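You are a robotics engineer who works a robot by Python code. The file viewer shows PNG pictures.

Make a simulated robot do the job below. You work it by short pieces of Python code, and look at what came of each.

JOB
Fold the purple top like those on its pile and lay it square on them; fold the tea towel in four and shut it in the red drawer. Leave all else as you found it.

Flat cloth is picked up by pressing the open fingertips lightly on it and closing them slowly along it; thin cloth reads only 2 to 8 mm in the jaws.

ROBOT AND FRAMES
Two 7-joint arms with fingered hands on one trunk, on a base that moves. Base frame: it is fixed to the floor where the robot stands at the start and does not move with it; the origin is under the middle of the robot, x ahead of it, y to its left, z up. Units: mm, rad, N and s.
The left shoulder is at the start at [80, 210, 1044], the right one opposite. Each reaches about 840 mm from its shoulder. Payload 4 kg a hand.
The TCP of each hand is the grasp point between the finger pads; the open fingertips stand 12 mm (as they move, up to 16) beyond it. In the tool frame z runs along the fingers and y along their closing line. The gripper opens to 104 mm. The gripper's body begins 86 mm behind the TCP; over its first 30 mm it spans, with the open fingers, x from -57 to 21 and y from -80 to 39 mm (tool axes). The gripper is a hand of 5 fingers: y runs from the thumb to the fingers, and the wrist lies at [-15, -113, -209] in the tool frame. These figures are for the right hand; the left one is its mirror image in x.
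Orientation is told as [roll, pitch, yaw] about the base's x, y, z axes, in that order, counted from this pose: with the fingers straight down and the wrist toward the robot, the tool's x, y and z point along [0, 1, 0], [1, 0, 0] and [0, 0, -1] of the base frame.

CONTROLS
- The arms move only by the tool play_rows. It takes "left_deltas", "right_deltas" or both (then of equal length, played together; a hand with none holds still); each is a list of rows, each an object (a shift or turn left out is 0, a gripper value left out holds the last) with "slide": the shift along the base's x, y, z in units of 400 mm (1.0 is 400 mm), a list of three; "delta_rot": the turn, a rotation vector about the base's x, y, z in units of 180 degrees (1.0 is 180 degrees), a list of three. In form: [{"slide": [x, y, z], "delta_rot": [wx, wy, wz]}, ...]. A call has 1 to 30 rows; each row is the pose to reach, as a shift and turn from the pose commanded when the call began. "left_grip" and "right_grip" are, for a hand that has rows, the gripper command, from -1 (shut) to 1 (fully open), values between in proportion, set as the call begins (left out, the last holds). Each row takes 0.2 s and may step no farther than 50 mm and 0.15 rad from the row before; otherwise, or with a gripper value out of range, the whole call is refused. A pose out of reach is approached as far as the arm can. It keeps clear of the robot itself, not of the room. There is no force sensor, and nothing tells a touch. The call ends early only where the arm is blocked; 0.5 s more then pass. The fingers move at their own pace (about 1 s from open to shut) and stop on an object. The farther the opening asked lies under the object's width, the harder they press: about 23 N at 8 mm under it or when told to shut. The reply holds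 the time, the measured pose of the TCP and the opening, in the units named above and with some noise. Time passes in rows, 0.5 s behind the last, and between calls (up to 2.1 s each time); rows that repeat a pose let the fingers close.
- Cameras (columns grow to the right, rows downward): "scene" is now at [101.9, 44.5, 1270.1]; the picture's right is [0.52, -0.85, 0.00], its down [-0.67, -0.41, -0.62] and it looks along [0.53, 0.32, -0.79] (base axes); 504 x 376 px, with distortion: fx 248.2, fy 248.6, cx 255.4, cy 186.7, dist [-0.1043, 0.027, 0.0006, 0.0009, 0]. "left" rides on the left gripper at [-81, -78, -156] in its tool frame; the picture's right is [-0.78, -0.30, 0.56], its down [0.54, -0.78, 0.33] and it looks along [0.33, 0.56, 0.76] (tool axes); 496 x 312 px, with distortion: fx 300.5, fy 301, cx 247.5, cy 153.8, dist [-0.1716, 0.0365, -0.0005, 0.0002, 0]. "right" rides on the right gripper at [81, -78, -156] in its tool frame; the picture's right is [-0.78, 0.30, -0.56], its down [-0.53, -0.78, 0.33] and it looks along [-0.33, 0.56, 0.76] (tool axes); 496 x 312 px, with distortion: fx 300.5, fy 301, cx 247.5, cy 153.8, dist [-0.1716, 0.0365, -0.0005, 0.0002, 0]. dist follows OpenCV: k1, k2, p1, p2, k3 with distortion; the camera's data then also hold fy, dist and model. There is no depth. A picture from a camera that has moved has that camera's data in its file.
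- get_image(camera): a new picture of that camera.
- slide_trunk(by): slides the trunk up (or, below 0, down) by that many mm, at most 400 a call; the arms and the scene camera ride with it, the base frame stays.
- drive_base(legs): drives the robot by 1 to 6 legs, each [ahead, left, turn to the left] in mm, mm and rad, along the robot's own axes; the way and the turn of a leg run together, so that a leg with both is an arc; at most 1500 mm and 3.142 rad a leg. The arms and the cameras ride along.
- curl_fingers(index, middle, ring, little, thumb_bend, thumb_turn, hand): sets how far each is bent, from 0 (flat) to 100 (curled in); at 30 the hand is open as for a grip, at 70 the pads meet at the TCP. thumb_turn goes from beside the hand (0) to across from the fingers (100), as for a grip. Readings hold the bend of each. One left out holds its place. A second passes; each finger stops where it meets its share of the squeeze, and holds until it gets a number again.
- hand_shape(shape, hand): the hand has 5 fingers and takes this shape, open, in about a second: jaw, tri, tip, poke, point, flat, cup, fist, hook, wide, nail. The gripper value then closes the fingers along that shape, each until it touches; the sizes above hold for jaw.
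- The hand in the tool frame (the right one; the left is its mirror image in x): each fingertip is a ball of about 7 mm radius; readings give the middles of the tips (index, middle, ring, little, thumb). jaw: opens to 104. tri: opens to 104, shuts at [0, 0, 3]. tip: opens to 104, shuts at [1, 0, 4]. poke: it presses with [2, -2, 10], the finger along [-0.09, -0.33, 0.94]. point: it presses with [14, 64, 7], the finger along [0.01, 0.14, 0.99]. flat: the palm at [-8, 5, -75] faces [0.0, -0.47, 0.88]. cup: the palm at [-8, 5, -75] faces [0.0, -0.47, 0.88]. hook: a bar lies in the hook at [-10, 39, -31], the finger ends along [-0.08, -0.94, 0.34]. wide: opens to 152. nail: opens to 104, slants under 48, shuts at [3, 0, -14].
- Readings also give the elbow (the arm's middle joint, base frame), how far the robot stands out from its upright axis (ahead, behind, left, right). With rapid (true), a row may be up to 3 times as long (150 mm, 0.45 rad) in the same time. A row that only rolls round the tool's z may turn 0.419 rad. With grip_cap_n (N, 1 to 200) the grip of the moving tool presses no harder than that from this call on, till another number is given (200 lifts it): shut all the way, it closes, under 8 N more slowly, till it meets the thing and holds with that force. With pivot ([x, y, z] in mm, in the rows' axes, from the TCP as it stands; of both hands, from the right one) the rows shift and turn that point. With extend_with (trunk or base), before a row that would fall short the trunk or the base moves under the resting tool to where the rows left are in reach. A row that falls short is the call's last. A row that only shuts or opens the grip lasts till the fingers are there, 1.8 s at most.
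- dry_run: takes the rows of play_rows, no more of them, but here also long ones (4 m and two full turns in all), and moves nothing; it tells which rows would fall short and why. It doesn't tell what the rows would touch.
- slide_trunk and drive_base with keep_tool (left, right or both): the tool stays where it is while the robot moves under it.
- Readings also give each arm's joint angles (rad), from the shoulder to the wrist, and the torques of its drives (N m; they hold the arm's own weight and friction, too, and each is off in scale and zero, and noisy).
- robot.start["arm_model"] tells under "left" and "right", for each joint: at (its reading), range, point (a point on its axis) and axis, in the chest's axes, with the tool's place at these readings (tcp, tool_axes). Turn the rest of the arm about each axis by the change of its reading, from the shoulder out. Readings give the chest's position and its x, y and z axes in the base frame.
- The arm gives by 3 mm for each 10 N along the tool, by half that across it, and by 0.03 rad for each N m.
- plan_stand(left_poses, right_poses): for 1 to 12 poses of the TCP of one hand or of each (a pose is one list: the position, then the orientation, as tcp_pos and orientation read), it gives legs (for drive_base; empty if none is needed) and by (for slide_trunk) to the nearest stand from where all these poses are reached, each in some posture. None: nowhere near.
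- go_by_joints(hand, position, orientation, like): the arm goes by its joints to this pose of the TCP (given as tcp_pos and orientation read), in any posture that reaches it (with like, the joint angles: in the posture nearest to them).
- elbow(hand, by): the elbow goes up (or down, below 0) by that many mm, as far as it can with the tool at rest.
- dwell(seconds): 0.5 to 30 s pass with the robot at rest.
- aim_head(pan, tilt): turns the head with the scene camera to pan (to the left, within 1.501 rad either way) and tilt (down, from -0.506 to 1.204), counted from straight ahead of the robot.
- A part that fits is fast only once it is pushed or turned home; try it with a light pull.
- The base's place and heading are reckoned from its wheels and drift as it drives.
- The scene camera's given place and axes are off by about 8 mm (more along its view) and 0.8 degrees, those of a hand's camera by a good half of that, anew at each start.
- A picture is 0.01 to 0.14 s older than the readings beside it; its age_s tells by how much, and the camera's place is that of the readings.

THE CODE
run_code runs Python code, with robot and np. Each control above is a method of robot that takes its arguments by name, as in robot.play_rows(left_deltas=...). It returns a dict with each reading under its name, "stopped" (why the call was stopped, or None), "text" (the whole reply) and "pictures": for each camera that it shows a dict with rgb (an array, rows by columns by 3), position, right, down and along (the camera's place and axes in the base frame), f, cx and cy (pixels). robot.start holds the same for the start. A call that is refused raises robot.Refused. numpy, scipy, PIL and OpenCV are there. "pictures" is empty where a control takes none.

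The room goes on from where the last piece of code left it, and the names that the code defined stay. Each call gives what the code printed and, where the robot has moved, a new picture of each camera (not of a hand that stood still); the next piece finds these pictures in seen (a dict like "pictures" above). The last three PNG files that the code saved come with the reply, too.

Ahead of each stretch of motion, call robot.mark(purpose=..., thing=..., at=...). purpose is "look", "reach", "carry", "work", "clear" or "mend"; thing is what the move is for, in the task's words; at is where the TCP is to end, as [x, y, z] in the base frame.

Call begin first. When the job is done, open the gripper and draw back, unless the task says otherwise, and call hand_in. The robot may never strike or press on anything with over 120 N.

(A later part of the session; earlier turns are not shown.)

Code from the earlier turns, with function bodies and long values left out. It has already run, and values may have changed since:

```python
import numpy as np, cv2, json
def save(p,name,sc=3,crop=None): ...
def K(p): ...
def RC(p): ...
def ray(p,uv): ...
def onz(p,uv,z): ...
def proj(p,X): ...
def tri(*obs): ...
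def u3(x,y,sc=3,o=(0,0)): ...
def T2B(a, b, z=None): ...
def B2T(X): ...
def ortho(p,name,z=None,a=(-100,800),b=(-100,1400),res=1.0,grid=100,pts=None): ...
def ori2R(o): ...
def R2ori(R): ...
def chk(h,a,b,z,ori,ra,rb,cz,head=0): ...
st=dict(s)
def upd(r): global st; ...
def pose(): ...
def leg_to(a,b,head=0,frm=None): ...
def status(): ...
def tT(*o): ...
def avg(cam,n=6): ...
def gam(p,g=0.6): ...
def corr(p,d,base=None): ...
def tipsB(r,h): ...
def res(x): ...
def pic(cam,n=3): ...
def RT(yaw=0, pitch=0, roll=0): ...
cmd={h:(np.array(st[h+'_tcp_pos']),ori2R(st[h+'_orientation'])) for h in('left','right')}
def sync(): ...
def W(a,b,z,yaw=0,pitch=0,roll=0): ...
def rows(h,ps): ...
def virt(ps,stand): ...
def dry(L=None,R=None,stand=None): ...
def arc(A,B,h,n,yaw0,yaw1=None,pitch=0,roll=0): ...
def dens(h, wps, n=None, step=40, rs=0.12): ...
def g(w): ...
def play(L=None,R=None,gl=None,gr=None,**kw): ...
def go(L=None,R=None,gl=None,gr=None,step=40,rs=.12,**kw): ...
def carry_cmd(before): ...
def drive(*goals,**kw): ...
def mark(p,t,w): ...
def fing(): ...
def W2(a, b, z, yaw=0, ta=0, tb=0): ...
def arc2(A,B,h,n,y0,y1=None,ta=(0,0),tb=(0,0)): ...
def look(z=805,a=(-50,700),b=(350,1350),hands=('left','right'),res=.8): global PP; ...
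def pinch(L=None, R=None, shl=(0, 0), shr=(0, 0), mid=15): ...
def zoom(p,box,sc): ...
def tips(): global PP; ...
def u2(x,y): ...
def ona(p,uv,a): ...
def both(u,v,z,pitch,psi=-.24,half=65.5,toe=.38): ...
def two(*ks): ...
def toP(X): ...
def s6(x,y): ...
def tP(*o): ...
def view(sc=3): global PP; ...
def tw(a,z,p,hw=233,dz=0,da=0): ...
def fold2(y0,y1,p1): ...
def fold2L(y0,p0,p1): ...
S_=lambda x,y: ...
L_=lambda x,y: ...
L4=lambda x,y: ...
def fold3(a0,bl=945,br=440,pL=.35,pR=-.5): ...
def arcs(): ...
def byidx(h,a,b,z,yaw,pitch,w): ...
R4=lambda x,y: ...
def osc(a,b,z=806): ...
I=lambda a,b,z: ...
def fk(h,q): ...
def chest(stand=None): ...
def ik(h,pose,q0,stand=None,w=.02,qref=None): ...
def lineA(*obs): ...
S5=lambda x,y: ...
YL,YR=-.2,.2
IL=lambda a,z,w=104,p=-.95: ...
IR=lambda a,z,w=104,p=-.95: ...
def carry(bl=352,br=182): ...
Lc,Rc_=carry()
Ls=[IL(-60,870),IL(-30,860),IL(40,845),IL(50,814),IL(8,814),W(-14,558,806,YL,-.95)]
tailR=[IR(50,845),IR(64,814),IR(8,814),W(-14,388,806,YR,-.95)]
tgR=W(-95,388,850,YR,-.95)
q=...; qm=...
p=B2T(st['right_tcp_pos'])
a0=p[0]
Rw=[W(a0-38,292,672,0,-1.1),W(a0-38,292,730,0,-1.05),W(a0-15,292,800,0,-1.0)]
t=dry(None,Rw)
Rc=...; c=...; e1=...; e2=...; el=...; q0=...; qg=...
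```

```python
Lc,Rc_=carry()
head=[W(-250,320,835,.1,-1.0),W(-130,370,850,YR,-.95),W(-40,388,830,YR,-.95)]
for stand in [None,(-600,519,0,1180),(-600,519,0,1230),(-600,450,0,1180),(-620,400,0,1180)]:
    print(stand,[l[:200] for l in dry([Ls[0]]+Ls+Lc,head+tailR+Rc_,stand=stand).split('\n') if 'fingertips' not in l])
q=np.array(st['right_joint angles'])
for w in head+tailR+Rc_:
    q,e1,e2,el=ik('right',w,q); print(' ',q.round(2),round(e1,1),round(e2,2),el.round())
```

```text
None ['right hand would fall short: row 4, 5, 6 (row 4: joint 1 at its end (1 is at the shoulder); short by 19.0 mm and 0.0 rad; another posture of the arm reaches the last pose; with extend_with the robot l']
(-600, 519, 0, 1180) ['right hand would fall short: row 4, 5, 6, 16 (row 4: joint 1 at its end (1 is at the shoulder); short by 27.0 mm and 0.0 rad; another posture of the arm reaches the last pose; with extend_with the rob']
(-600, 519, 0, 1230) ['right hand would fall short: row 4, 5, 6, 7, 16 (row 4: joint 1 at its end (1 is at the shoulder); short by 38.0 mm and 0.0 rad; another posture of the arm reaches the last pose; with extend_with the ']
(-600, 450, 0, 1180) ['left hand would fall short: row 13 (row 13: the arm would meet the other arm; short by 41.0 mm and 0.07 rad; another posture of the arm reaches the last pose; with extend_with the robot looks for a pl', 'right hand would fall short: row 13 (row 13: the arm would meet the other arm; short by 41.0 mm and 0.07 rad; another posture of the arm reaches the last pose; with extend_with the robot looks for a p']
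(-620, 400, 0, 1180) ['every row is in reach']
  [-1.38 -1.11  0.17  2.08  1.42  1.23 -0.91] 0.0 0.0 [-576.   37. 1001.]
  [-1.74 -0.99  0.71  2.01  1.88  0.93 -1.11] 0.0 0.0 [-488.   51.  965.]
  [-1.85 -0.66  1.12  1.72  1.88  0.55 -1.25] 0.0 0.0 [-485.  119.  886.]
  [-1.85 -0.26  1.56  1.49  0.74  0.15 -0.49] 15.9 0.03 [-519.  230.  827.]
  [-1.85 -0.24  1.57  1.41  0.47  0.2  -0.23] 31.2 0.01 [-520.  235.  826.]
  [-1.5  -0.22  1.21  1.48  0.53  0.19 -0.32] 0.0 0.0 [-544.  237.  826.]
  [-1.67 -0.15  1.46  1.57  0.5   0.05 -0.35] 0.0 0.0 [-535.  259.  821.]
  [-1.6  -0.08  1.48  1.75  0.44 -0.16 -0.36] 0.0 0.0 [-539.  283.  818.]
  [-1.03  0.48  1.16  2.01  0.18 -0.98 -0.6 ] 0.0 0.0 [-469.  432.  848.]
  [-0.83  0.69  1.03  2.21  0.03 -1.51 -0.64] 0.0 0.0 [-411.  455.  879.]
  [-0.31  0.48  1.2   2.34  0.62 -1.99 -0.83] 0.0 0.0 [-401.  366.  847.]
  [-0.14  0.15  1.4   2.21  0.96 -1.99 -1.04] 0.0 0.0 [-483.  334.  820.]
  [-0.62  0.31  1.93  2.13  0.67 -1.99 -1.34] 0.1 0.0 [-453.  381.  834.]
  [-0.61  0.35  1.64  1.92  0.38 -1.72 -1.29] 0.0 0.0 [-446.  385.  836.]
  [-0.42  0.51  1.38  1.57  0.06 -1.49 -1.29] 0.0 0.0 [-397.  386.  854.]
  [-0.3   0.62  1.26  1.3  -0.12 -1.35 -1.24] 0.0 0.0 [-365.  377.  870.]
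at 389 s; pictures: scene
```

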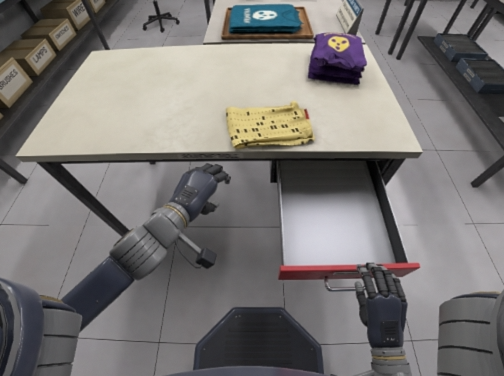

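```python
q0=np.array(st['right_joint angles']); c,Rc=chest()
tgR=W(-110,385,850,YR,-.95)
for qm in ([-.7,.3,1.1,1.9,.9,-.4,-1.1],[-1.0,.4,1.5,1.9,1.1,-.6,-1.3],[-.4,.2,.8,1.9,.3,-.3,-.5]):
    qg,e1,e2,el=ik('right',tgR,np.array(qm),w=.05); qg,e1,e2,el=ik('right',tgR,qg,w=.002); print(qg.round(2),round(e1,2),round(e2,3),el.round())
    print([B2T(c+Rc@fk('right',q0+(qg-q0)*t)[0]).round().astype(int).tolist() for t in np.linspace(0,1,9)])
    q=qg.copy()
    for w in tailR+Rc_:
        q,e1,e2,el=ik('right',w,q); print('   ',q.round(2),round(e1,1),round(e2,2),el.round())
```

```text
[-0.29 -0.33  0.16  1.96  0.94 -0.06 -0.89] 0.0 0.0 [-633.  277.  840.]
[[-368, 292, 797], [-344, 334, 785], [-315, 370, 782], [-281, 398, 785], [-245, 416, 794], [-208, 424, 806], [-172, 421, 820], [-139, 408, 835], [-110, 385, 850]]
    [-0.32  0.09  0.32  1.46  1.74 -0.2  -1.78] 0.1 0.01 [-514.  317.  817.]
    [-0.42  0.15  0.47  1.31  2.09 -0.27 -2.18] 0.0 0.0 [-500.  328.  818.]
    [-0.4  -0.05  0.34  1.49  2.42 -0.21 -2.41] 0.0 0.0 [-555.  301.  819.]
    [-0.42 -0.01  0.35  1.57  1.88 -0.14 -1.88] 0.1 0.01 [-542.  306.  817.]
    [-0.39 -0.01  0.33  1.75  0.8  -0.2  -0.79] 0.2 0.01 [-542.  307.  817.]
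    [-0.44  0.26  0.42  2.01  0.16 -0.93 -0.24] 0.0 0.0 [-470.  342.  823.]
    [-0.33  0.44  0.43  2.21  0.18 -1.47 -0.29] 0.0 0.0 [-418.  353.  838.]
    [ 0.06  0.27  0.76  2.34  0.79 -1.83 -0.63] 0.0 0.0 [-452.  319.  825.]
    [ 0.25  0.05  0.96  2.21  1.03 -1.9  -0.98] 0.0 0.0 [-512.  324.  817.]
    [ 0.21 -0.13  0.86  2.13  0.98 -1.68 -1.06] 0.0 0.0 [-569.  334.  822.]
    [ 0.08  0.02  0.72  1.92  0.64 -1.56 -1.  ] 0.0 0.0 [-527.  322.  817.]
    [ 0.04  0.24  0.62  1.57  0.35 -1.43 -0.98] 0.0 0.0 [-464.  318.  822.]
    [ 0.06  0.39  0.57  1.3   0.19 -1.34 -0.95] 0.0 0.0 [-421.  314.  834.]
[-0.97 -0.44  0.61  1.96  1.81  0.22 -1.57] 0.0 0.0 [-610.  197.  853.]
[[-368, 292, 797], [-332, 308, 777], [-296, 323, 764], [-261, 337, 758], [-226, 351, 759], [-193, 363, 769], [-162, 374, 788], [-134, 382, 815], [-110, 385, 850]]
    [-0.69  0.11  0.74  1.46  1.71 -0.24 -1.79] 0.0 0.0 [-514.  331.  818.]
    [-0.73  0.19  0.85  1.3   1.93 -0.33 -2.09] 0.0 0.0 [-498.  349.  820.]
    [-0.65 -0.06  0.58  1.49  2.48 -0.2  -2.45] 0.1 0.0 [-555.  296.  819.]
    [-0.67 -0.01  0.6   1.57  1.9  -0.13 -1.89] 0.1 0.01 [-542.  306.  817.]
    [-0.64 -0.01  0.58  1.75  0.8  -0.2  -0.78] 0.2 0.01 [-542.  306.  817.]
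    [-0.65  0.3   0.66  2.01  0.17 -0.94 -0.32] 0.0 0.0 [-470.  363.  826.]
    [-0.52  0.49  0.64  2.21  0.14 -1.49 -0.38] 0.0 0.0 [-416.  382.  845.]
    [-0.13  0.34  0.97  2.34  0.73 -1.89 -0.7 ] 0.0 0.0 [-434.  337.  831.]
    [ 0.04  0.08  1.17  2.21  1.02 -1.93 -1.  ] 0.0 0.0 [-504.  327.  818.]
    [ 0.04 -0.17  1.    2.13  1.   -1.65 -1.03] 0.0 0.0 [-581.  328.  823.]
    [-0.08  0.03  0.88  1.92  0.64 -1.56 -1.01] 0.0 0.0 [-526.  324.  817.]
    [-0.07  0.27  0.77  1.57  0.32 -1.44 -1.01] 0.0 0.0 [-457.  328.  824.]
    [-0.03  0.42  0.71  1.3   0.14 -1.35 -1.  ] 0.0 0.0 [-413.  326.  837.]
[-0.4  -0.34  0.23  1.96  0.42 -0.04 -0.34] 0.0 0.0 [-631.  267.  841.]
[[-368, 292, 797], [-343, 345, 799], [-315, 389, 808], [-284, 423, 820], [-251, 444, 831], [-215, 452, 840], [-178, 445, 846], [-142, 423, 849], [-110, 385, 850]]
    [-0.44  0.1   0.45  1.46  1.7  -0.21 -1.74] 0.2 0.01 [-514.  321.  817.]
    [-0.54  0.16  0.6   1.31  2.04 -0.29 -2.14] 0.0 0.0 [-500.  334.  818.]
    [-0.5  -0.06  0.44  1.49  2.44 -0.21 -2.42] 0.1 0.0 [-555.  299.  819.]
    [-0.51 -0.01  0.45  1.57  1.88 -0.14 -1.88] 0.1 0.01 [-542.  306.  817.]
    [-0.49 -0.01  0.43  1.75  0.8  -0.2  -0.79] 0.2 0.01 [-542.  307.  817.]
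    [-0.52  0.27  0.51  2.01  0.17 -0.94 -0.27] 0.0 0.0 [-470.  349.  824.]
    [-0.41  0.46  0.51  2.21  0.17 -1.48 -0.32] 0.0 0.0 [-417.  364.  841.]
    [-0.02  0.3   0.85  2.34  0.77 -1.85 -0.65] 0.0 0.0 [-446.  325.  827.]
    [ 0.17  0.06  1.04  2.21  1.03 -1.91 -0.99] 0.0 0.0 [-510.  324.  817.]
    [ 0.14 -0.15  0.92  2.13  0.99 -1.67 -1.05] 0.0 0.0 [-573.  332.  822.]
    [ 0.01  0.03  0.79  1.92  0.64 -1.56 -1.  ] 0.0 0.0 [-527.  323.  817.]
    [-0.01  0.25  0.68  1.57  0.34 -1.43 -0.99] 0.0 0.0 [-461.  322.  823.]
    [ 0.02  0.4   0.63  1.3   0.17 -1.34 -0.97] 0.0 0.0 [-417.  319.  835.]
at 389 s; pictures: none, as the robot has not moved
```

```python
shutR=[W(-110,182,800,.32,0),W(-300,200,830,.5,-.4),W(-400,240,760,.5,-.7),W(-385,250,680,.5,-.8),W(-200,250,680,.3,-.9),W(-20,250,680,.1,-1.0)]
shutL=[W(-110,352,800,-.32,0)]+[W(-180,560,900,-.4,-.4)]*5
for stand in [(-620,400,0,1180),(-620,380,0,1180),(-640,400,0,1180),(-620,420,0,1180),(-620,400,0,1150),(-620,400,0,1210),(-640,370,0,1160)]:
    t1=dry([Ls[0]]+Ls+Lc+shutL,head+tailR+Rc_+shutR,stand=stand)
    print(stand,[l[:170] for l in t1.split('\n') if 'fingertips' not in l])
```

```text
(-620, 400, 0, 1180) ['left hand would fall short: row 12, 13 (row 12: the arm would meet the other arm; short by 25.0 mm and 0.017 rad; another posture of the arm reaches the last pose; with e', 'right hand would fall short: row 19, 20, 21, 22 (row 19: joint 3, 6 at its end (1 is at the shoulder); short by 123.0 mm and 0.297 rad; another posture of the arm reaches']
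(-620, 380, 0, 1180) ['right hand would fall short: row 13, 18, 19, 20, 21, 22 (row 13: the arm would meet the other arm; short by 10.0 mm and 0.017 rad; another posture of the arm reaches the ']
(-640, 400, 0, 1180) ['right hand would fall short: row 19, 20, 21, 22 (row 19: joint 3, 6 at its end (1 is at the shoulder); short by 109.0 mm and 0.262 rad; another posture of the arm reaches']
(-620, 420, 0, 1180) ['left hand would fall short: row 13 (row 13: the arm would meet the other arm; short by 10.0 mm and 0.017 rad; another posture of the arm reaches the last pose; with exten', 'right hand would fall short: row 19, 20, 21, 22 (row 19: joint 3, 6 at its end (1 is at the shoulder); short by 121.0 mm and 0.297 rad; another posture of the arm reaches']
(-620, 400, 0, 1150) ['right hand would fall short: row 19, 20, 21, 22 (row 19: joint 3, 6 at its end (1 is at the shoulder); short by 120.0 mm and 0.297 rad; another posture of the arm reaches']
(-620, 400, 0, 1210) ['left hand would fall short: row 12, 13 (row 12: the arm would meet the other arm; short by 8.0 mm and 0.0 rad; another posture of the arm reaches the last pose; with exte', 'right hand would fall short: row 13, 19, 20, 21, 22 (row 13: the arm would meet the other arm; short by 51.0 mm and 0.087 rad; another posture of the arm reaches the last']
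(-640, 370, 0, 1160) ['left hand would fall short: row 11, 12, 13, 14, 15, 16, 17, 18 (row 11: joint 5, 7 at its end (1 is at the shoulder); short by 167.0 mm and 0.122 rad; another posture of ', 'right hand would fall short: row 19, 20, 21, 22 (row 19: joint 3, 6 at its end (1 is at the shoulder); short by 116.0 mm and 0.279 rad; another posture of the arm reaches']
at 389 s; pictures: scene
```

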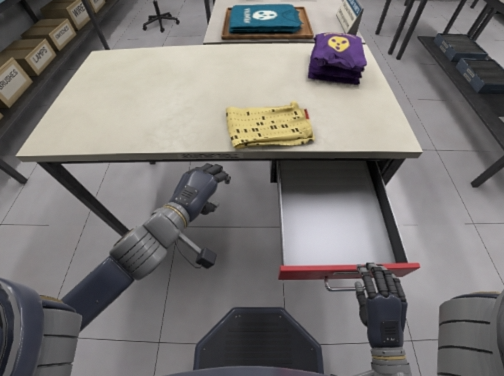

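```python
shutR=[W(-110,182,800,.32,0),W(-280,190,830,.3,-.5),W(-390,210,770,.3,-.9),W(-385,240,680,.25,-1.0),W(-200,250,680,.15,-1.0),W(-20,250,680,.1,-1.0)]
for stand in [(-680,400,0,1150),(-680,420,0,1119),(-680,440,0,1150),(-700,420,0,1150),(-700,400,0,1119),(-660,420,0,1150),(-720,420,0,1119)]:
    t1=dry([Ls[0]]+Ls+Lc+shutL,head+tailR+Rc_+shutR,stand=stand)
    print(stand,[l[:170] for l in t1.split('\n') if 'fingertips' not in l])
```

```text
(-680, 400, 0, 1150) ['right hand would fall short: row 19, 20, 21, 22 (row 19: joint 3 at its end (1 is at the shoulder); short by 99.0 mm and 0.314 rad; another posture of the arm reaches the']
(-680, 420, 0, 1119) ['left hand would fall short: row 12, 17 (row 12: the arm would meet the other arm; short by 79.0 mm and 0.07 rad; another posture of the arm reaches the last pose; with ex', 'right hand would fall short: row 9, 10, 11, 12, 13, 14, 15, 16, 17, 18, 19, 20, 21 (row 9: joint 5 at its end (1 is at the shoulder); short by 19.0 mm and 0.052 rad; anot']
(-680, 440, 0, 1150) ['every row is in reach']
(-700, 420, 0, 1150) ['right hand would fall short: row 22 (row 22: joint 1 at its end (1 is at the shoulder); short by 120.0 mm and 0.017 rad; another posture of the arm reaches the last pose;']
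(-700, 400, 0, 1119) ['right hand would fall short: row 9, 10, 11, 12, 13, 14, 15, 16, 17, 18, 19 (row 9: joint 5 at its end (1 is at the shoulder); short by 11.0 mm and 0.035 rad; another post']
(-660, 420, 0, 1150) ['right hand would fall short: row 19, 20, 21, 22 (row 19: joint 3, 6 at its end (1 is at the shoulder); short by 99.0 mm and 0.314 rad; another posture of the arm reaches ']
(-720, 420, 0, 1119) ['left hand would fall short: row 12 (row 12: the arm would meet the other arm; short by 58.0 mm and 0.052 rad; another posture of the arm reaches the last pose; with exten', 'right hand would fall short: row 9, 10, 11, 12, 13, 14, 15, 16, 17, 18, 19, 20, 21 (row 9: joint 5 at its end (1 is at the shoulder); short by 25.0 mm and 0.07 rad; anoth']
at 389 s; pictures: scene
```

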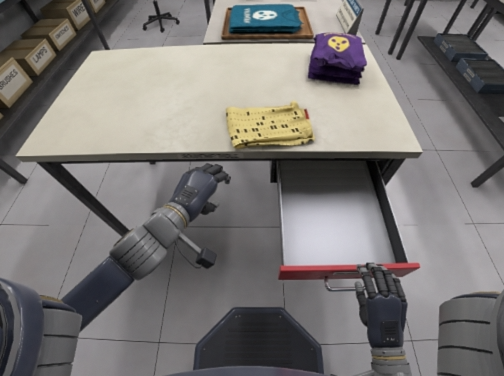

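```python
mark('reach','tea towel',IR(64,814))
upd(robot.slide_trunk(by=32)); sync()
drive((-680,440,0))
status()
Lw=[IL(-120,890),IL(-40,865),IL(10,852)]; Rw=[W(-280,300,850,.1,-1.0),W(-130,370,850,YR,-.95),IR(10,852)]
t=dry(Lw+Ls[2:]+Lc,Rw+tailR+Rc_); print(t[:400])
if t.startswith('every'):
    go(Lw,Rw,gl=104,gr=104,step=42)
    status(); fing()
    PP={c:pic(c,5) for c in ('scene','left','right')}
    save(gam(PP['scene'],.7),'a.png',3); save(gam(PP['right'],.7),'r.png',2); save(gam(PP['left'],.7),'l.png',2)
```

```text
t 391.9 robot [-681.324  441.773    0.001] chest z 1152.1 out [467.0, 270.0, 481.0, 544.0]
left [-262.4  527.1  891.8] [ 0.003 -0.599 -0.443] w 43.8 elb [-644.  849.  932.] q [ 1.69  0.7  -2.27  2.27 -0.11 -0.62  0.66]
right [-445.8  213.3  830.5] [-0.003 -1.005  0.003] w 34.6 elb [-701.  -29. 1040.] q [-1.18 -1.13 -0.26  1.89  1.16  1.6  -0.8 ]
every row is in reach
left fingertips at the last pose, as now bent (base frame): [[378.0, 372.0, 641.0], [379.0, 389.0, 641.0], [380.0, 405.0, 645.0], [384.0, 420.0, 656.0], [320.0, 380.0, 651.0]]
right fingertips at the last pose, as now bent (base frame): [[413.0, 235.0, 642.0], [423.0, 221.0, 642.0], [434.0, 209.0, 646.0], [446.0, 198.0, 658.0], [376.0, 202.0, 651.0]]
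t 396.2 robot [-681.324  441.773    0.001] chest z 1152.2 out [706.0, 270.0, 413.0, 290.0]
left [-26.  564.5 804. ] [-0.007 -0.953 -0.196] w 95.9 elb [-510.  776.  896.] q [ 0.81  0.55 -1.49  1.22 -1.75 -0.41  2.36]
right [-27.1 381.7 806.6] [ 0.005 -0.949  0.194] w 103.7 elb [-547.  248.  856.] q [-0.29  0.25  0.05  1.19  0.28  0.16 -0.29]
left 95.9 [[8.0, 551.0, 849.0], [12.0, 568.0, 850.0], [14.0, 585.0, 851.0], [-0.0, 603.0, 862.0], [-58.0, 571.0, 755.0]] dz -2.3 tq [-0.33, 7.61, 3.79, 6.33, -0.23, -0.89, -0.13]
right 103.7 [[8.0, 395.0, 853.0], [12.0, 378.0, 852.0], [13.0, 362.0, 855.0], [-1.0, 343.0, 864.0], [-60.0, 375.0, 757.0]] dz 0.3 tq [-0.22, 8.34, -1.17, 6.2, -0.21, 1.31, 0.18]
at 397 s; pictures: scene, right, left, a.png, r.png, l.png
```

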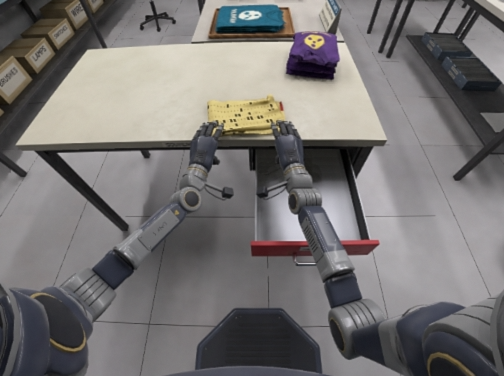

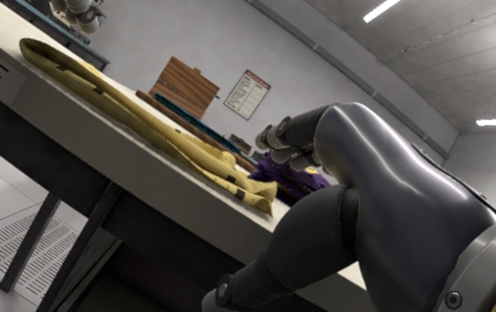

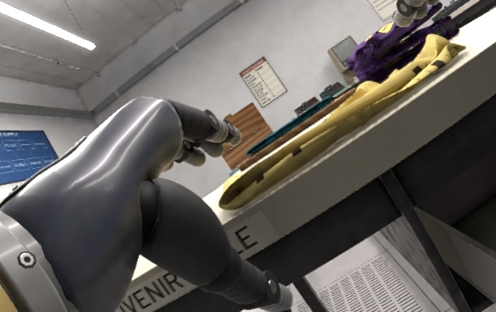

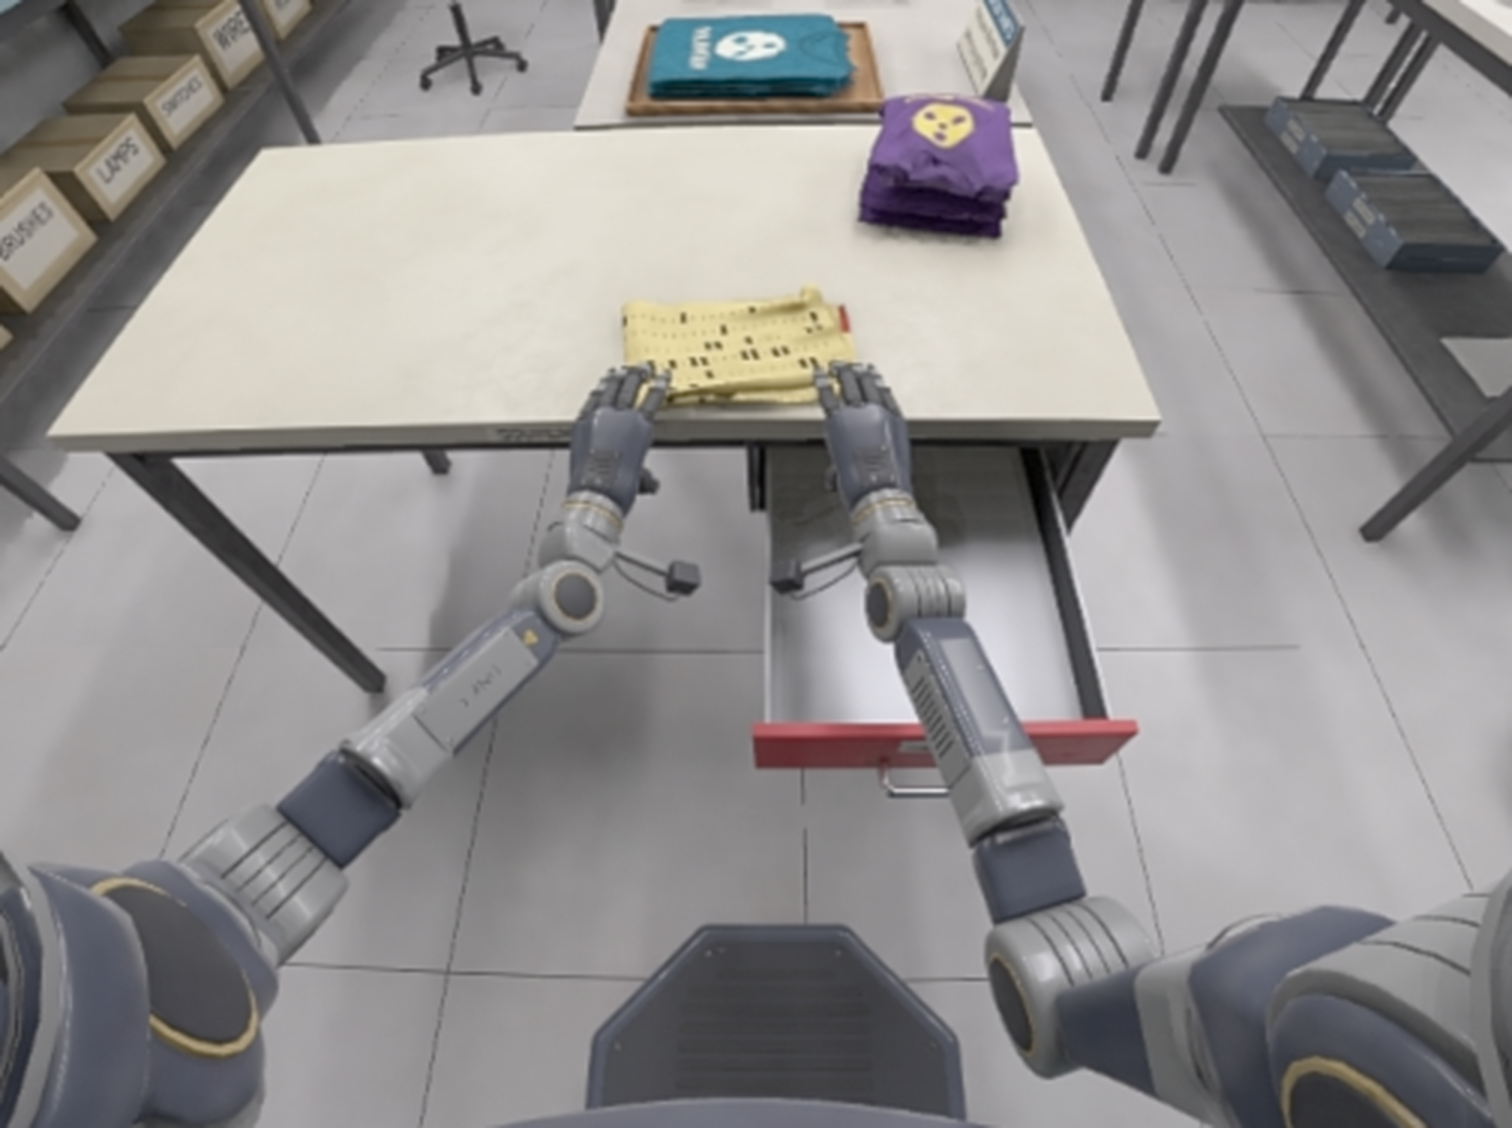

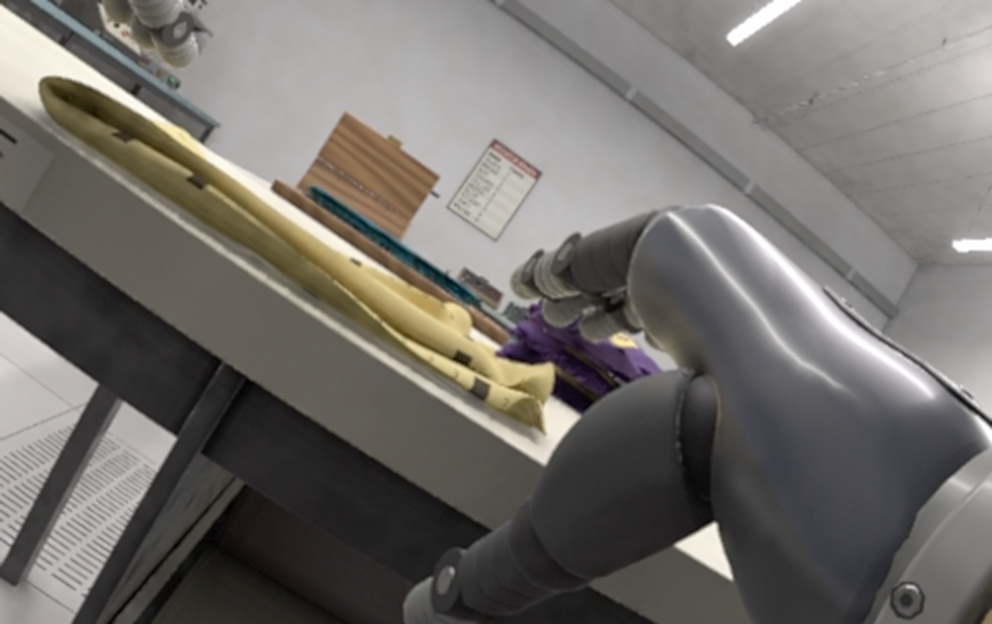

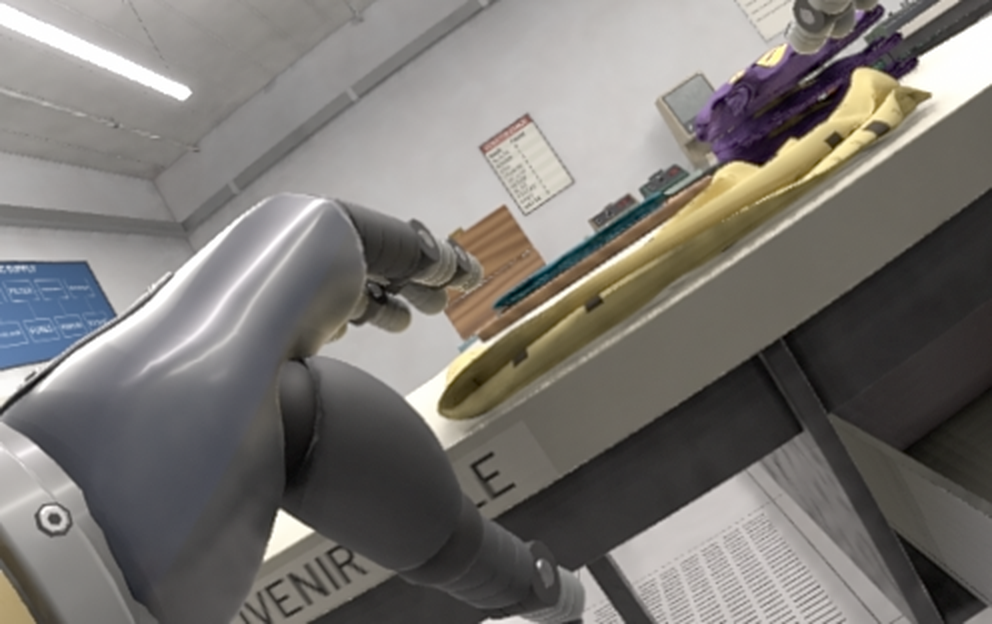

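```python
pl,pr,ps=PP['left'],PP['right'],PP['scene']
for n,l,r in [('corner',(440,408),(40,88)),('lowpunch',(876,131),(480,387)),('uppunch',(835,139),(462,357)),('lowR',(930,93),(545,432)),('upR',(868,68),(552,365)),('p2',(594,303),(197,182)),('edge',(520,422),(57,153)),('edgeLow',(560,474),(22,215))]:
    print(n,tT((pl,u2(*l)),(pr,u2(*r))))
for uv in [(754,727),(1136,722)]: print(B2T(onz(ps,u3(*uv),712)).round())
for uv in [(769,600),(1080,600),(1068,700),(1102,700)]: print(B2T(onz(ps,u3(*uv),703)).round(),B2T(onz(ps,u3(*uv),631)).round())
```

```text
corner (array([  6.2, 588.8, 810.1]), array([1.8, 1.8]))
lowpunch (array([ 29.3, 384. , 805.6]), array([0.6, 0.6]))
uppunch (array([ 39.6, 395.8, 811.2]), array([0.3, 0.3]))
lowR (array([ 40. , 346.7, 803.9]), array([0.1, 0.1]))
upR (array([ 51.2, 358.1, 828.8]), array([1.1, 1.1]))
p2 (array([ 14.5, 519. , 812.4]), array([0., 0.]))
edge (array([  1.6, 565.3, 792.5]), array([0.6, 0.6]))
edgeLow (array([  0.1, 563.6, 767.6]), array([0.3, 0.3]))
[-317.  460.  712.]
[-315.   94.  712.]
[-173.  446.  703.] [-130.  447.  631.]
[-174.  115.  703.] [-131.   80.  631.]
[-288.  152.  703.] [-257.  121.  631.]
[-288.  118.  703.] [-258.   83.  631.]
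at 397 s; pictures: none, as the robot has not moved
```

```python
go([IL(38,845),IL(46,828),IL(46,814)],[IR(52,848),IR(64,830),IR(64,814.5)],step=20)
fing()
go([IL(10,814)],[IR(10,814.5)],step=14)
fing()
PP={c:pic(c,3) for c in ('scene','left','right')}
ortho(gam(PP['scene'],.9),'o.png',z=808,a=(-100,200),b=(290,660),grid=25,res=.4)
save(gam(PP['right'],.7),'r.png',2); save(gam(PP['left'],.7),'l.png',2)
```

```text
left 95.9 [[44.0, 553.0, 812.0], [48.0, 570.0, 813.0], [50.0, 587.0, 815.0], [36.0, 605.0, 825.0], [-22.0, 573.0, 718.0]] dz -1.0 tq [-0.15, 10.59, 3.93, 4.92, -0.19, -1.11, -0.15]
right 103.7 [[63.0, 394.0, 815.0], [66.0, 377.0, 814.0], [68.0, 361.0, 817.0], [53.0, 342.0, 826.0], [-5.0, 374.0, 719.0]] dz -0.3 tq [-0.64, 10.9, -0.26, 6.17, -0.13, 1.21, 0.12]
left 95.9 [[8.0, 552.0, 812.0], [12.0, 569.0, 813.0], [14.0, 586.0, 814.0], [-1.0, 604.0, 825.0], [-59.0, 572.0, 718.0]] dz -1.3 tq [-0.3, 9.38, 3.75, 5.27, -0.28, -1.12, -0.05]
right 103.7 [[9.0, 394.0, 815.0], [12.0, 377.0, 813.0], [14.0, 361.0, 817.0], [-1.0, 342.0, 825.0], [-59.0, 375.0, 718.0]] dz -0.5 tq [0.17, 8.96, -1.09, 5.97, -0.26, 1.38, 0.22]
at 402 s; pictures: scene, right, left, o.png, r.png, l.png
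```

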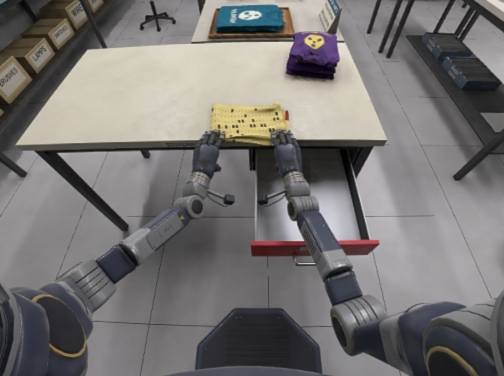

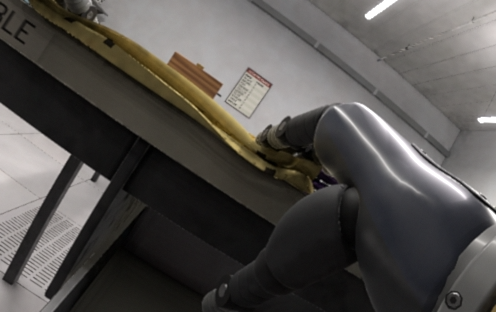

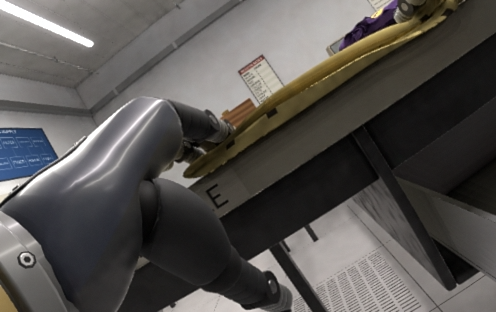

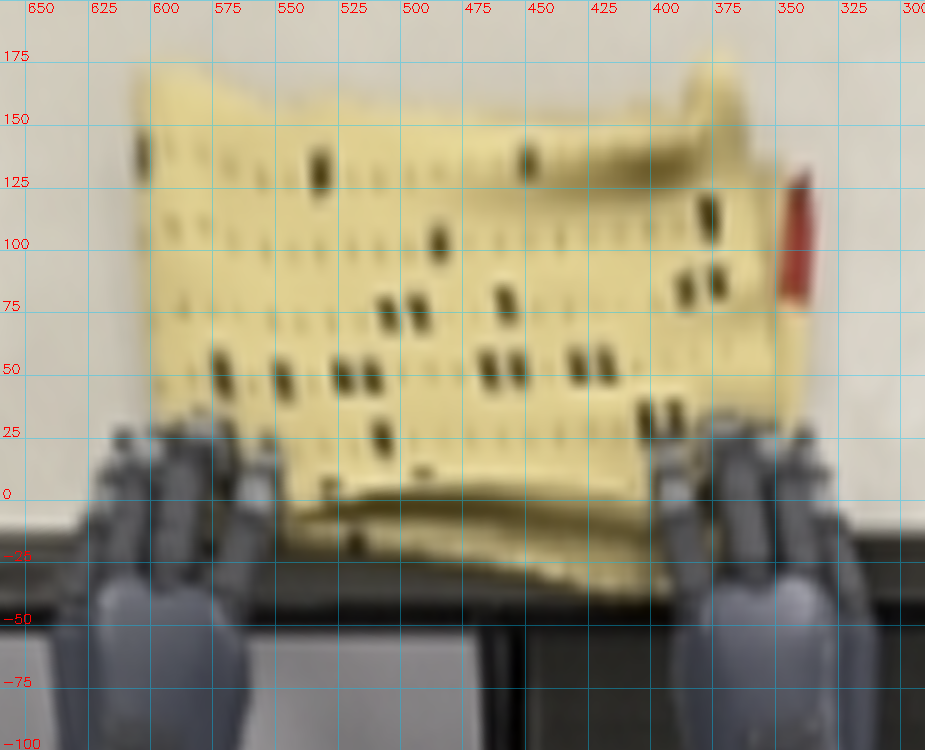

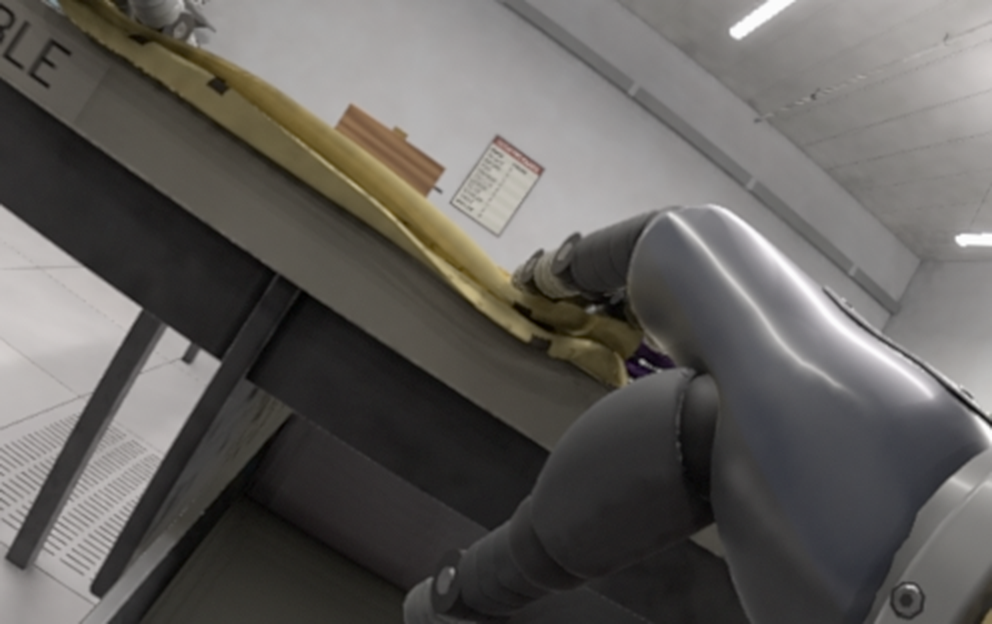

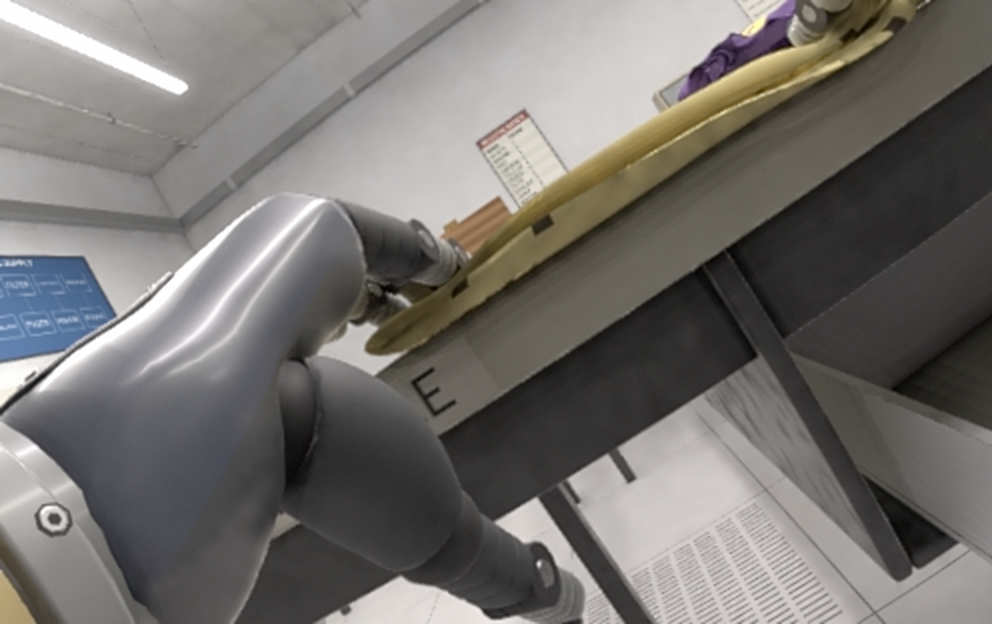

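```python
play([IL(5,812,90),IL(2,812,72)],[IR(5,812,90),IR(2,812,72)],gl=72,gr=72,grip_cap_n=16)
play([IL(0,812,56),IL(-1,811,42)],[IR(0,811,56),IR(-1,811,42)],gl=42,gr=42)
play([IL(-3,811,28),IL(-4,811,18)],[IR(-3,811,28),IR(-4,811,18)],gl=18,gr=18)
play([IL(-5,812,6)]*3,[IR(-5,812,6)]*3,gl=0,gr=0)
fing()
pL=B2T(cmd['left'][0]); pR=B2T(cmd['right'][0]); print(pL,pR)
mark('carry','tea towel',W(-105,352,650))
go([W(pL[0]-6,pL[1],850,YL,-.95)],[W(pR[0]-6,pR[1],850,YR,-.95)],step=15)
fing()
PP={c:pic(c,3) for c in ('scene','left','right')}
save(gam(PP['scene'],.7),'a.png',7,crop=(170,80,330,180))
save(gam(PP['right'],.6),'r.png',2); save(gam(PP['left'],.6),'l.png',2)
```

```text
left 10.6 [[-4.0, 549.0, 815.0], [-1.0, 566.0, 815.0], [-2.0, 584.0, 813.0], [-9.0, 600.0, 822.0], [-15.0, 555.0, 804.0]] dz 1.2 tq [0.21, 8.67, 3.19, 4.64, -0.23, -0.75, -0.09]
right 10.3 [[-6.0, 394.0, 814.0], [-3.0, 378.0, 815.0], [-4.0, 361.0, 814.0], [-10.0, 345.0, 823.0], [-18.0, 387.0, 803.0]] dz 1.3 tq [0.16, 7.59, -0.94, 5.17, -0.25, 0.83, 0.12]
[-12.69767096 559.68242822 806.19257731] [-12.69767096 386.31757178 806.19257731]
left 6.5 [[-11.0, 552.0, 856.0], [-9.0, 569.0, 854.0], [-10.0, 586.0, 852.0], [-17.0, 602.0, 861.0], [-23.0, 559.0, 845.0]] dz -1.5 tq [-0.29, 8.5, 3.14, 6.15, -0.36, -0.66, -0.06]
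right 6.1 [[-11.0, 395.0, 856.0], [-8.0, 377.0, 856.0], [-11.0, 359.0, 853.0], [-18.0, 343.0, 862.0], [-23.0, 387.0, 844.0]] dz -0.2 tq [0.03, 8.14, -0.91, 6.52, -0.17, 1.19, 0.17]
at 410 s; pictures: scene, right, left, a.png, r.png, l.png
```

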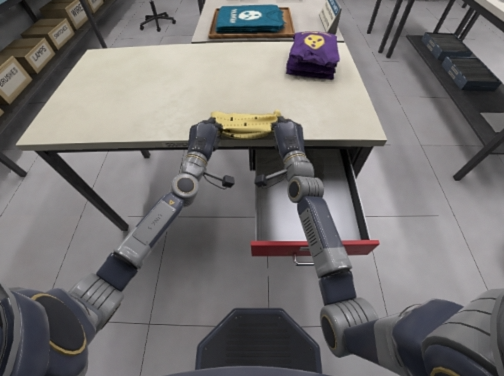

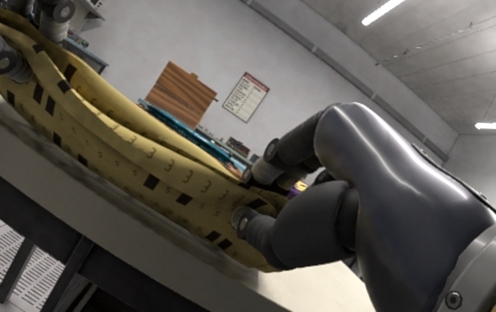

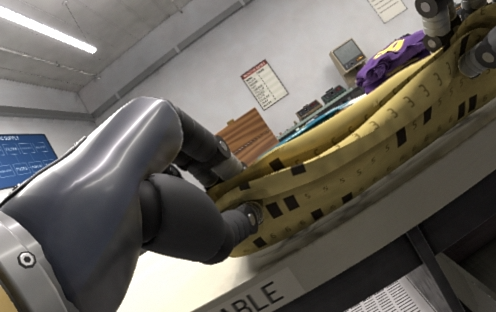

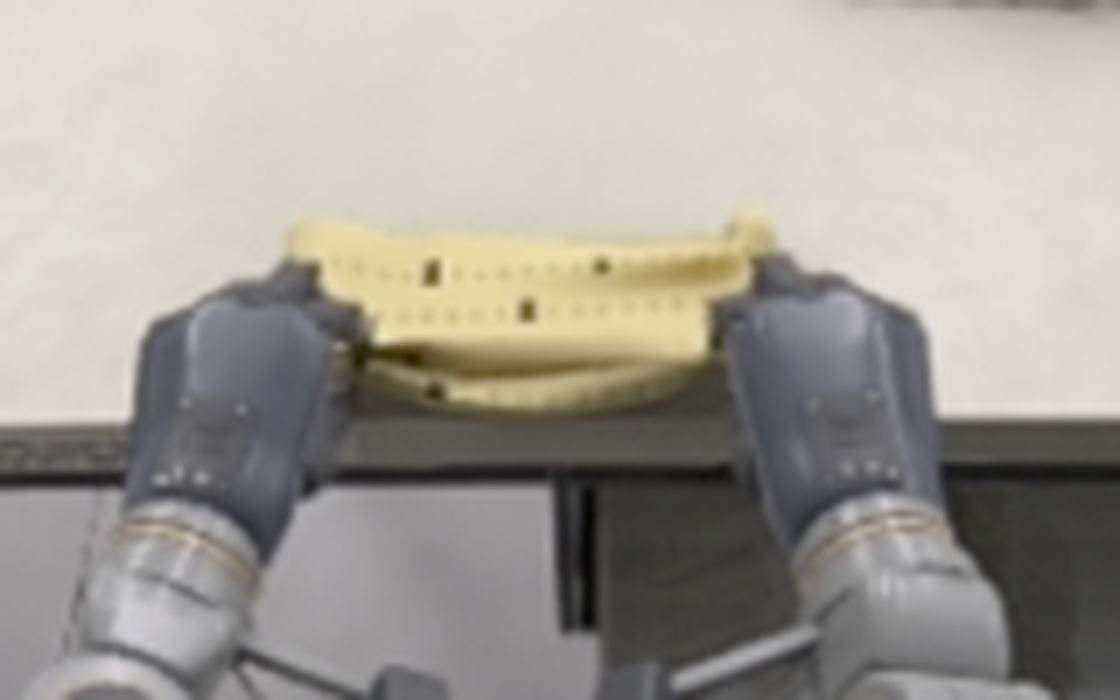

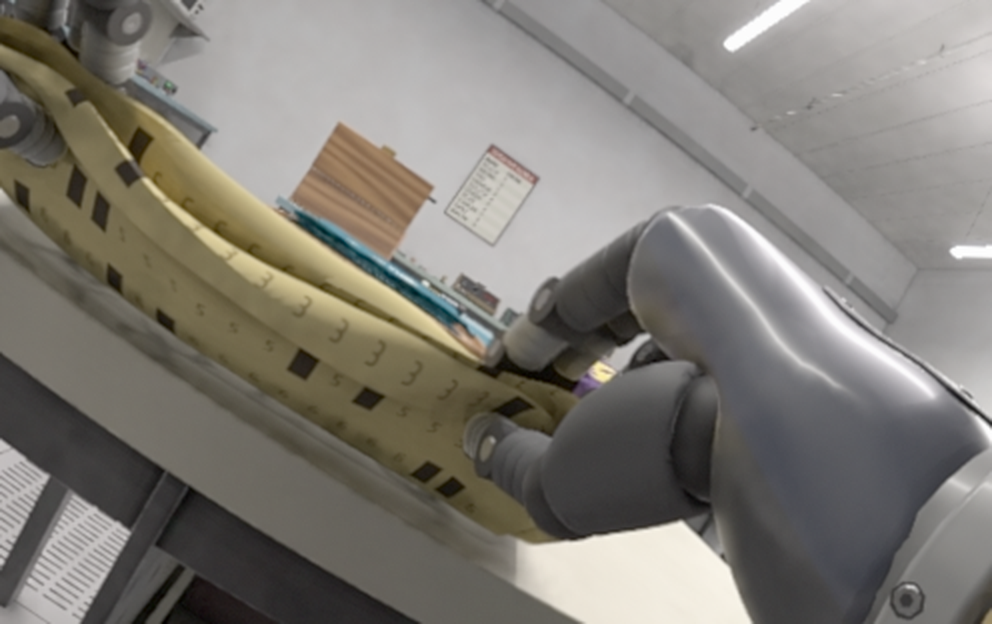

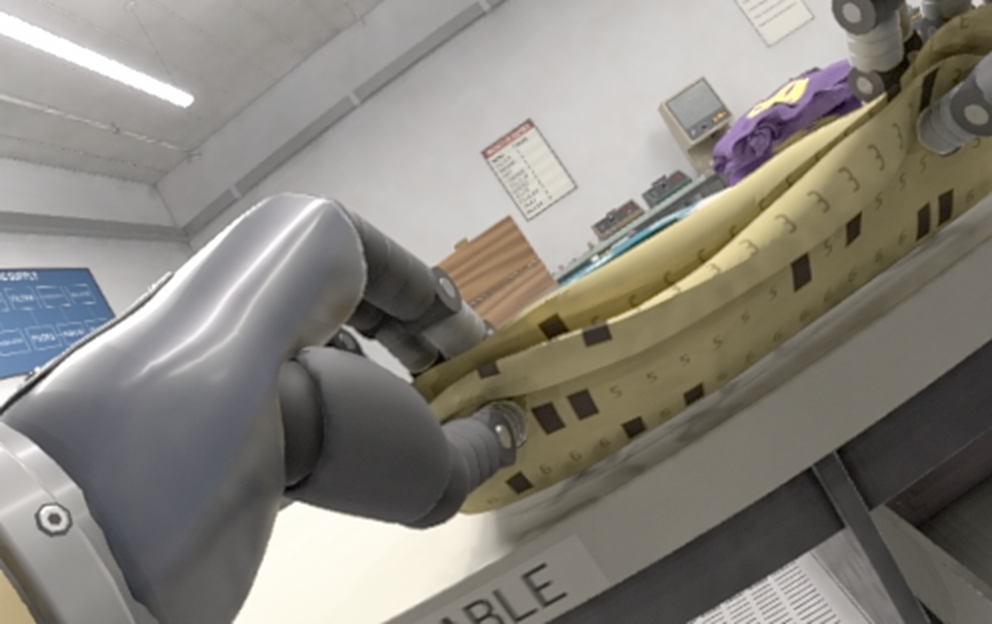

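```python
def both(a,z,p,f,y=None):
    y=.2+.1*f if y is None else y; bc=473+(283-473)*f
    return W(a,bc+86.7,z,-y,p),W(a,bc-86.7,z,y,p)
up=[both(-26,915,-.8,0),both(-55,975,-.65,.05),both(-130,975,-.55,.35),both(-225,920,-.45,.8),both(-268,850,-.4,1)]
dn=[both(-275,800,-.3,1),both(-215,750,-.15,1),both(-150,690,0,1),both(-110,652,.12,1)]
t=dry([u[0] for u in up+dn],[u[1] for u in up+dn]); print(t[:500])
if t.startswith('every'):
    go([u[0] for u in up],[u[1] for u in up],step=30)
    status(); fing()
    PP={c:pic(c,3) for c in ('scene','left','right')}
    save(gam(PP['scene'],.7),'a.png',5,crop=(190,100,430,300))
    save(gam(PP['right'],.6),'r.png',2); save(gam(PP['left'],.6),'l.png',2)
```

```text
every row is in reach
left fingertips at the last pose, as now bent (base frame): [[350.0, 388.0, 645.0], [350.0, 405.0, 646.0], [345.0, 422.0, 650.0], [347.0, 437.0, 662.0], [335.0, 392.0, 651.0]]
right fingertips at the last pose, as now bent (base frame): [[394.0, 238.0, 646.0], [404.0, 226.0, 647.0], [408.0, 208.0, 650.0], [418.0, 197.0, 663.0], [384.0, 227.0, 652.0]]
t 415.9 robot [-681.324  441.773    0.001] chest z 1151.1 out [452.0, 270.0, 347.0, 369.0]
left [-268.5  370.2  850.7] [-0.006 -0.398 -0.305] w 3.5 elb [-377.  730.  974.] q [ 0.26  0.92 -1.82  1.95 -0.15 -1.48  1.48]
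right [-267.7  196.7  850.4] [ 0.004 -0.403  0.301] w 3.7 elb [-707.  198.  871.] q [-0.42 -0.33  0.84  2.18  0.84 -1.06 -0.63]
left 3.5 [[-260.0, 361.0, 850.0], [-256.0, 378.0, 851.0], [-256.0, 396.0, 852.0], [-255.0, 411.0, 863.0], [-272.0, 370.0, 848.0]] dz 0.7 tq [0.12, 8.5, 4.46, 4.06, -1.12, 0.13, -0.11]
right 3.7 [[-258.0, 206.0, 850.0], [-254.0, 190.0, 851.0], [-257.0, 171.0, 850.0], [-256.0, 155.0, 863.0], [-273.0, 196.0, 846.0]] dz 0.4 tq [0.55, 0.02, -0.24, 5.6, 0.65, 1.08, 0.18]
at 416 s; pictures: scene, right, left, a.png, r.png, l.png
```

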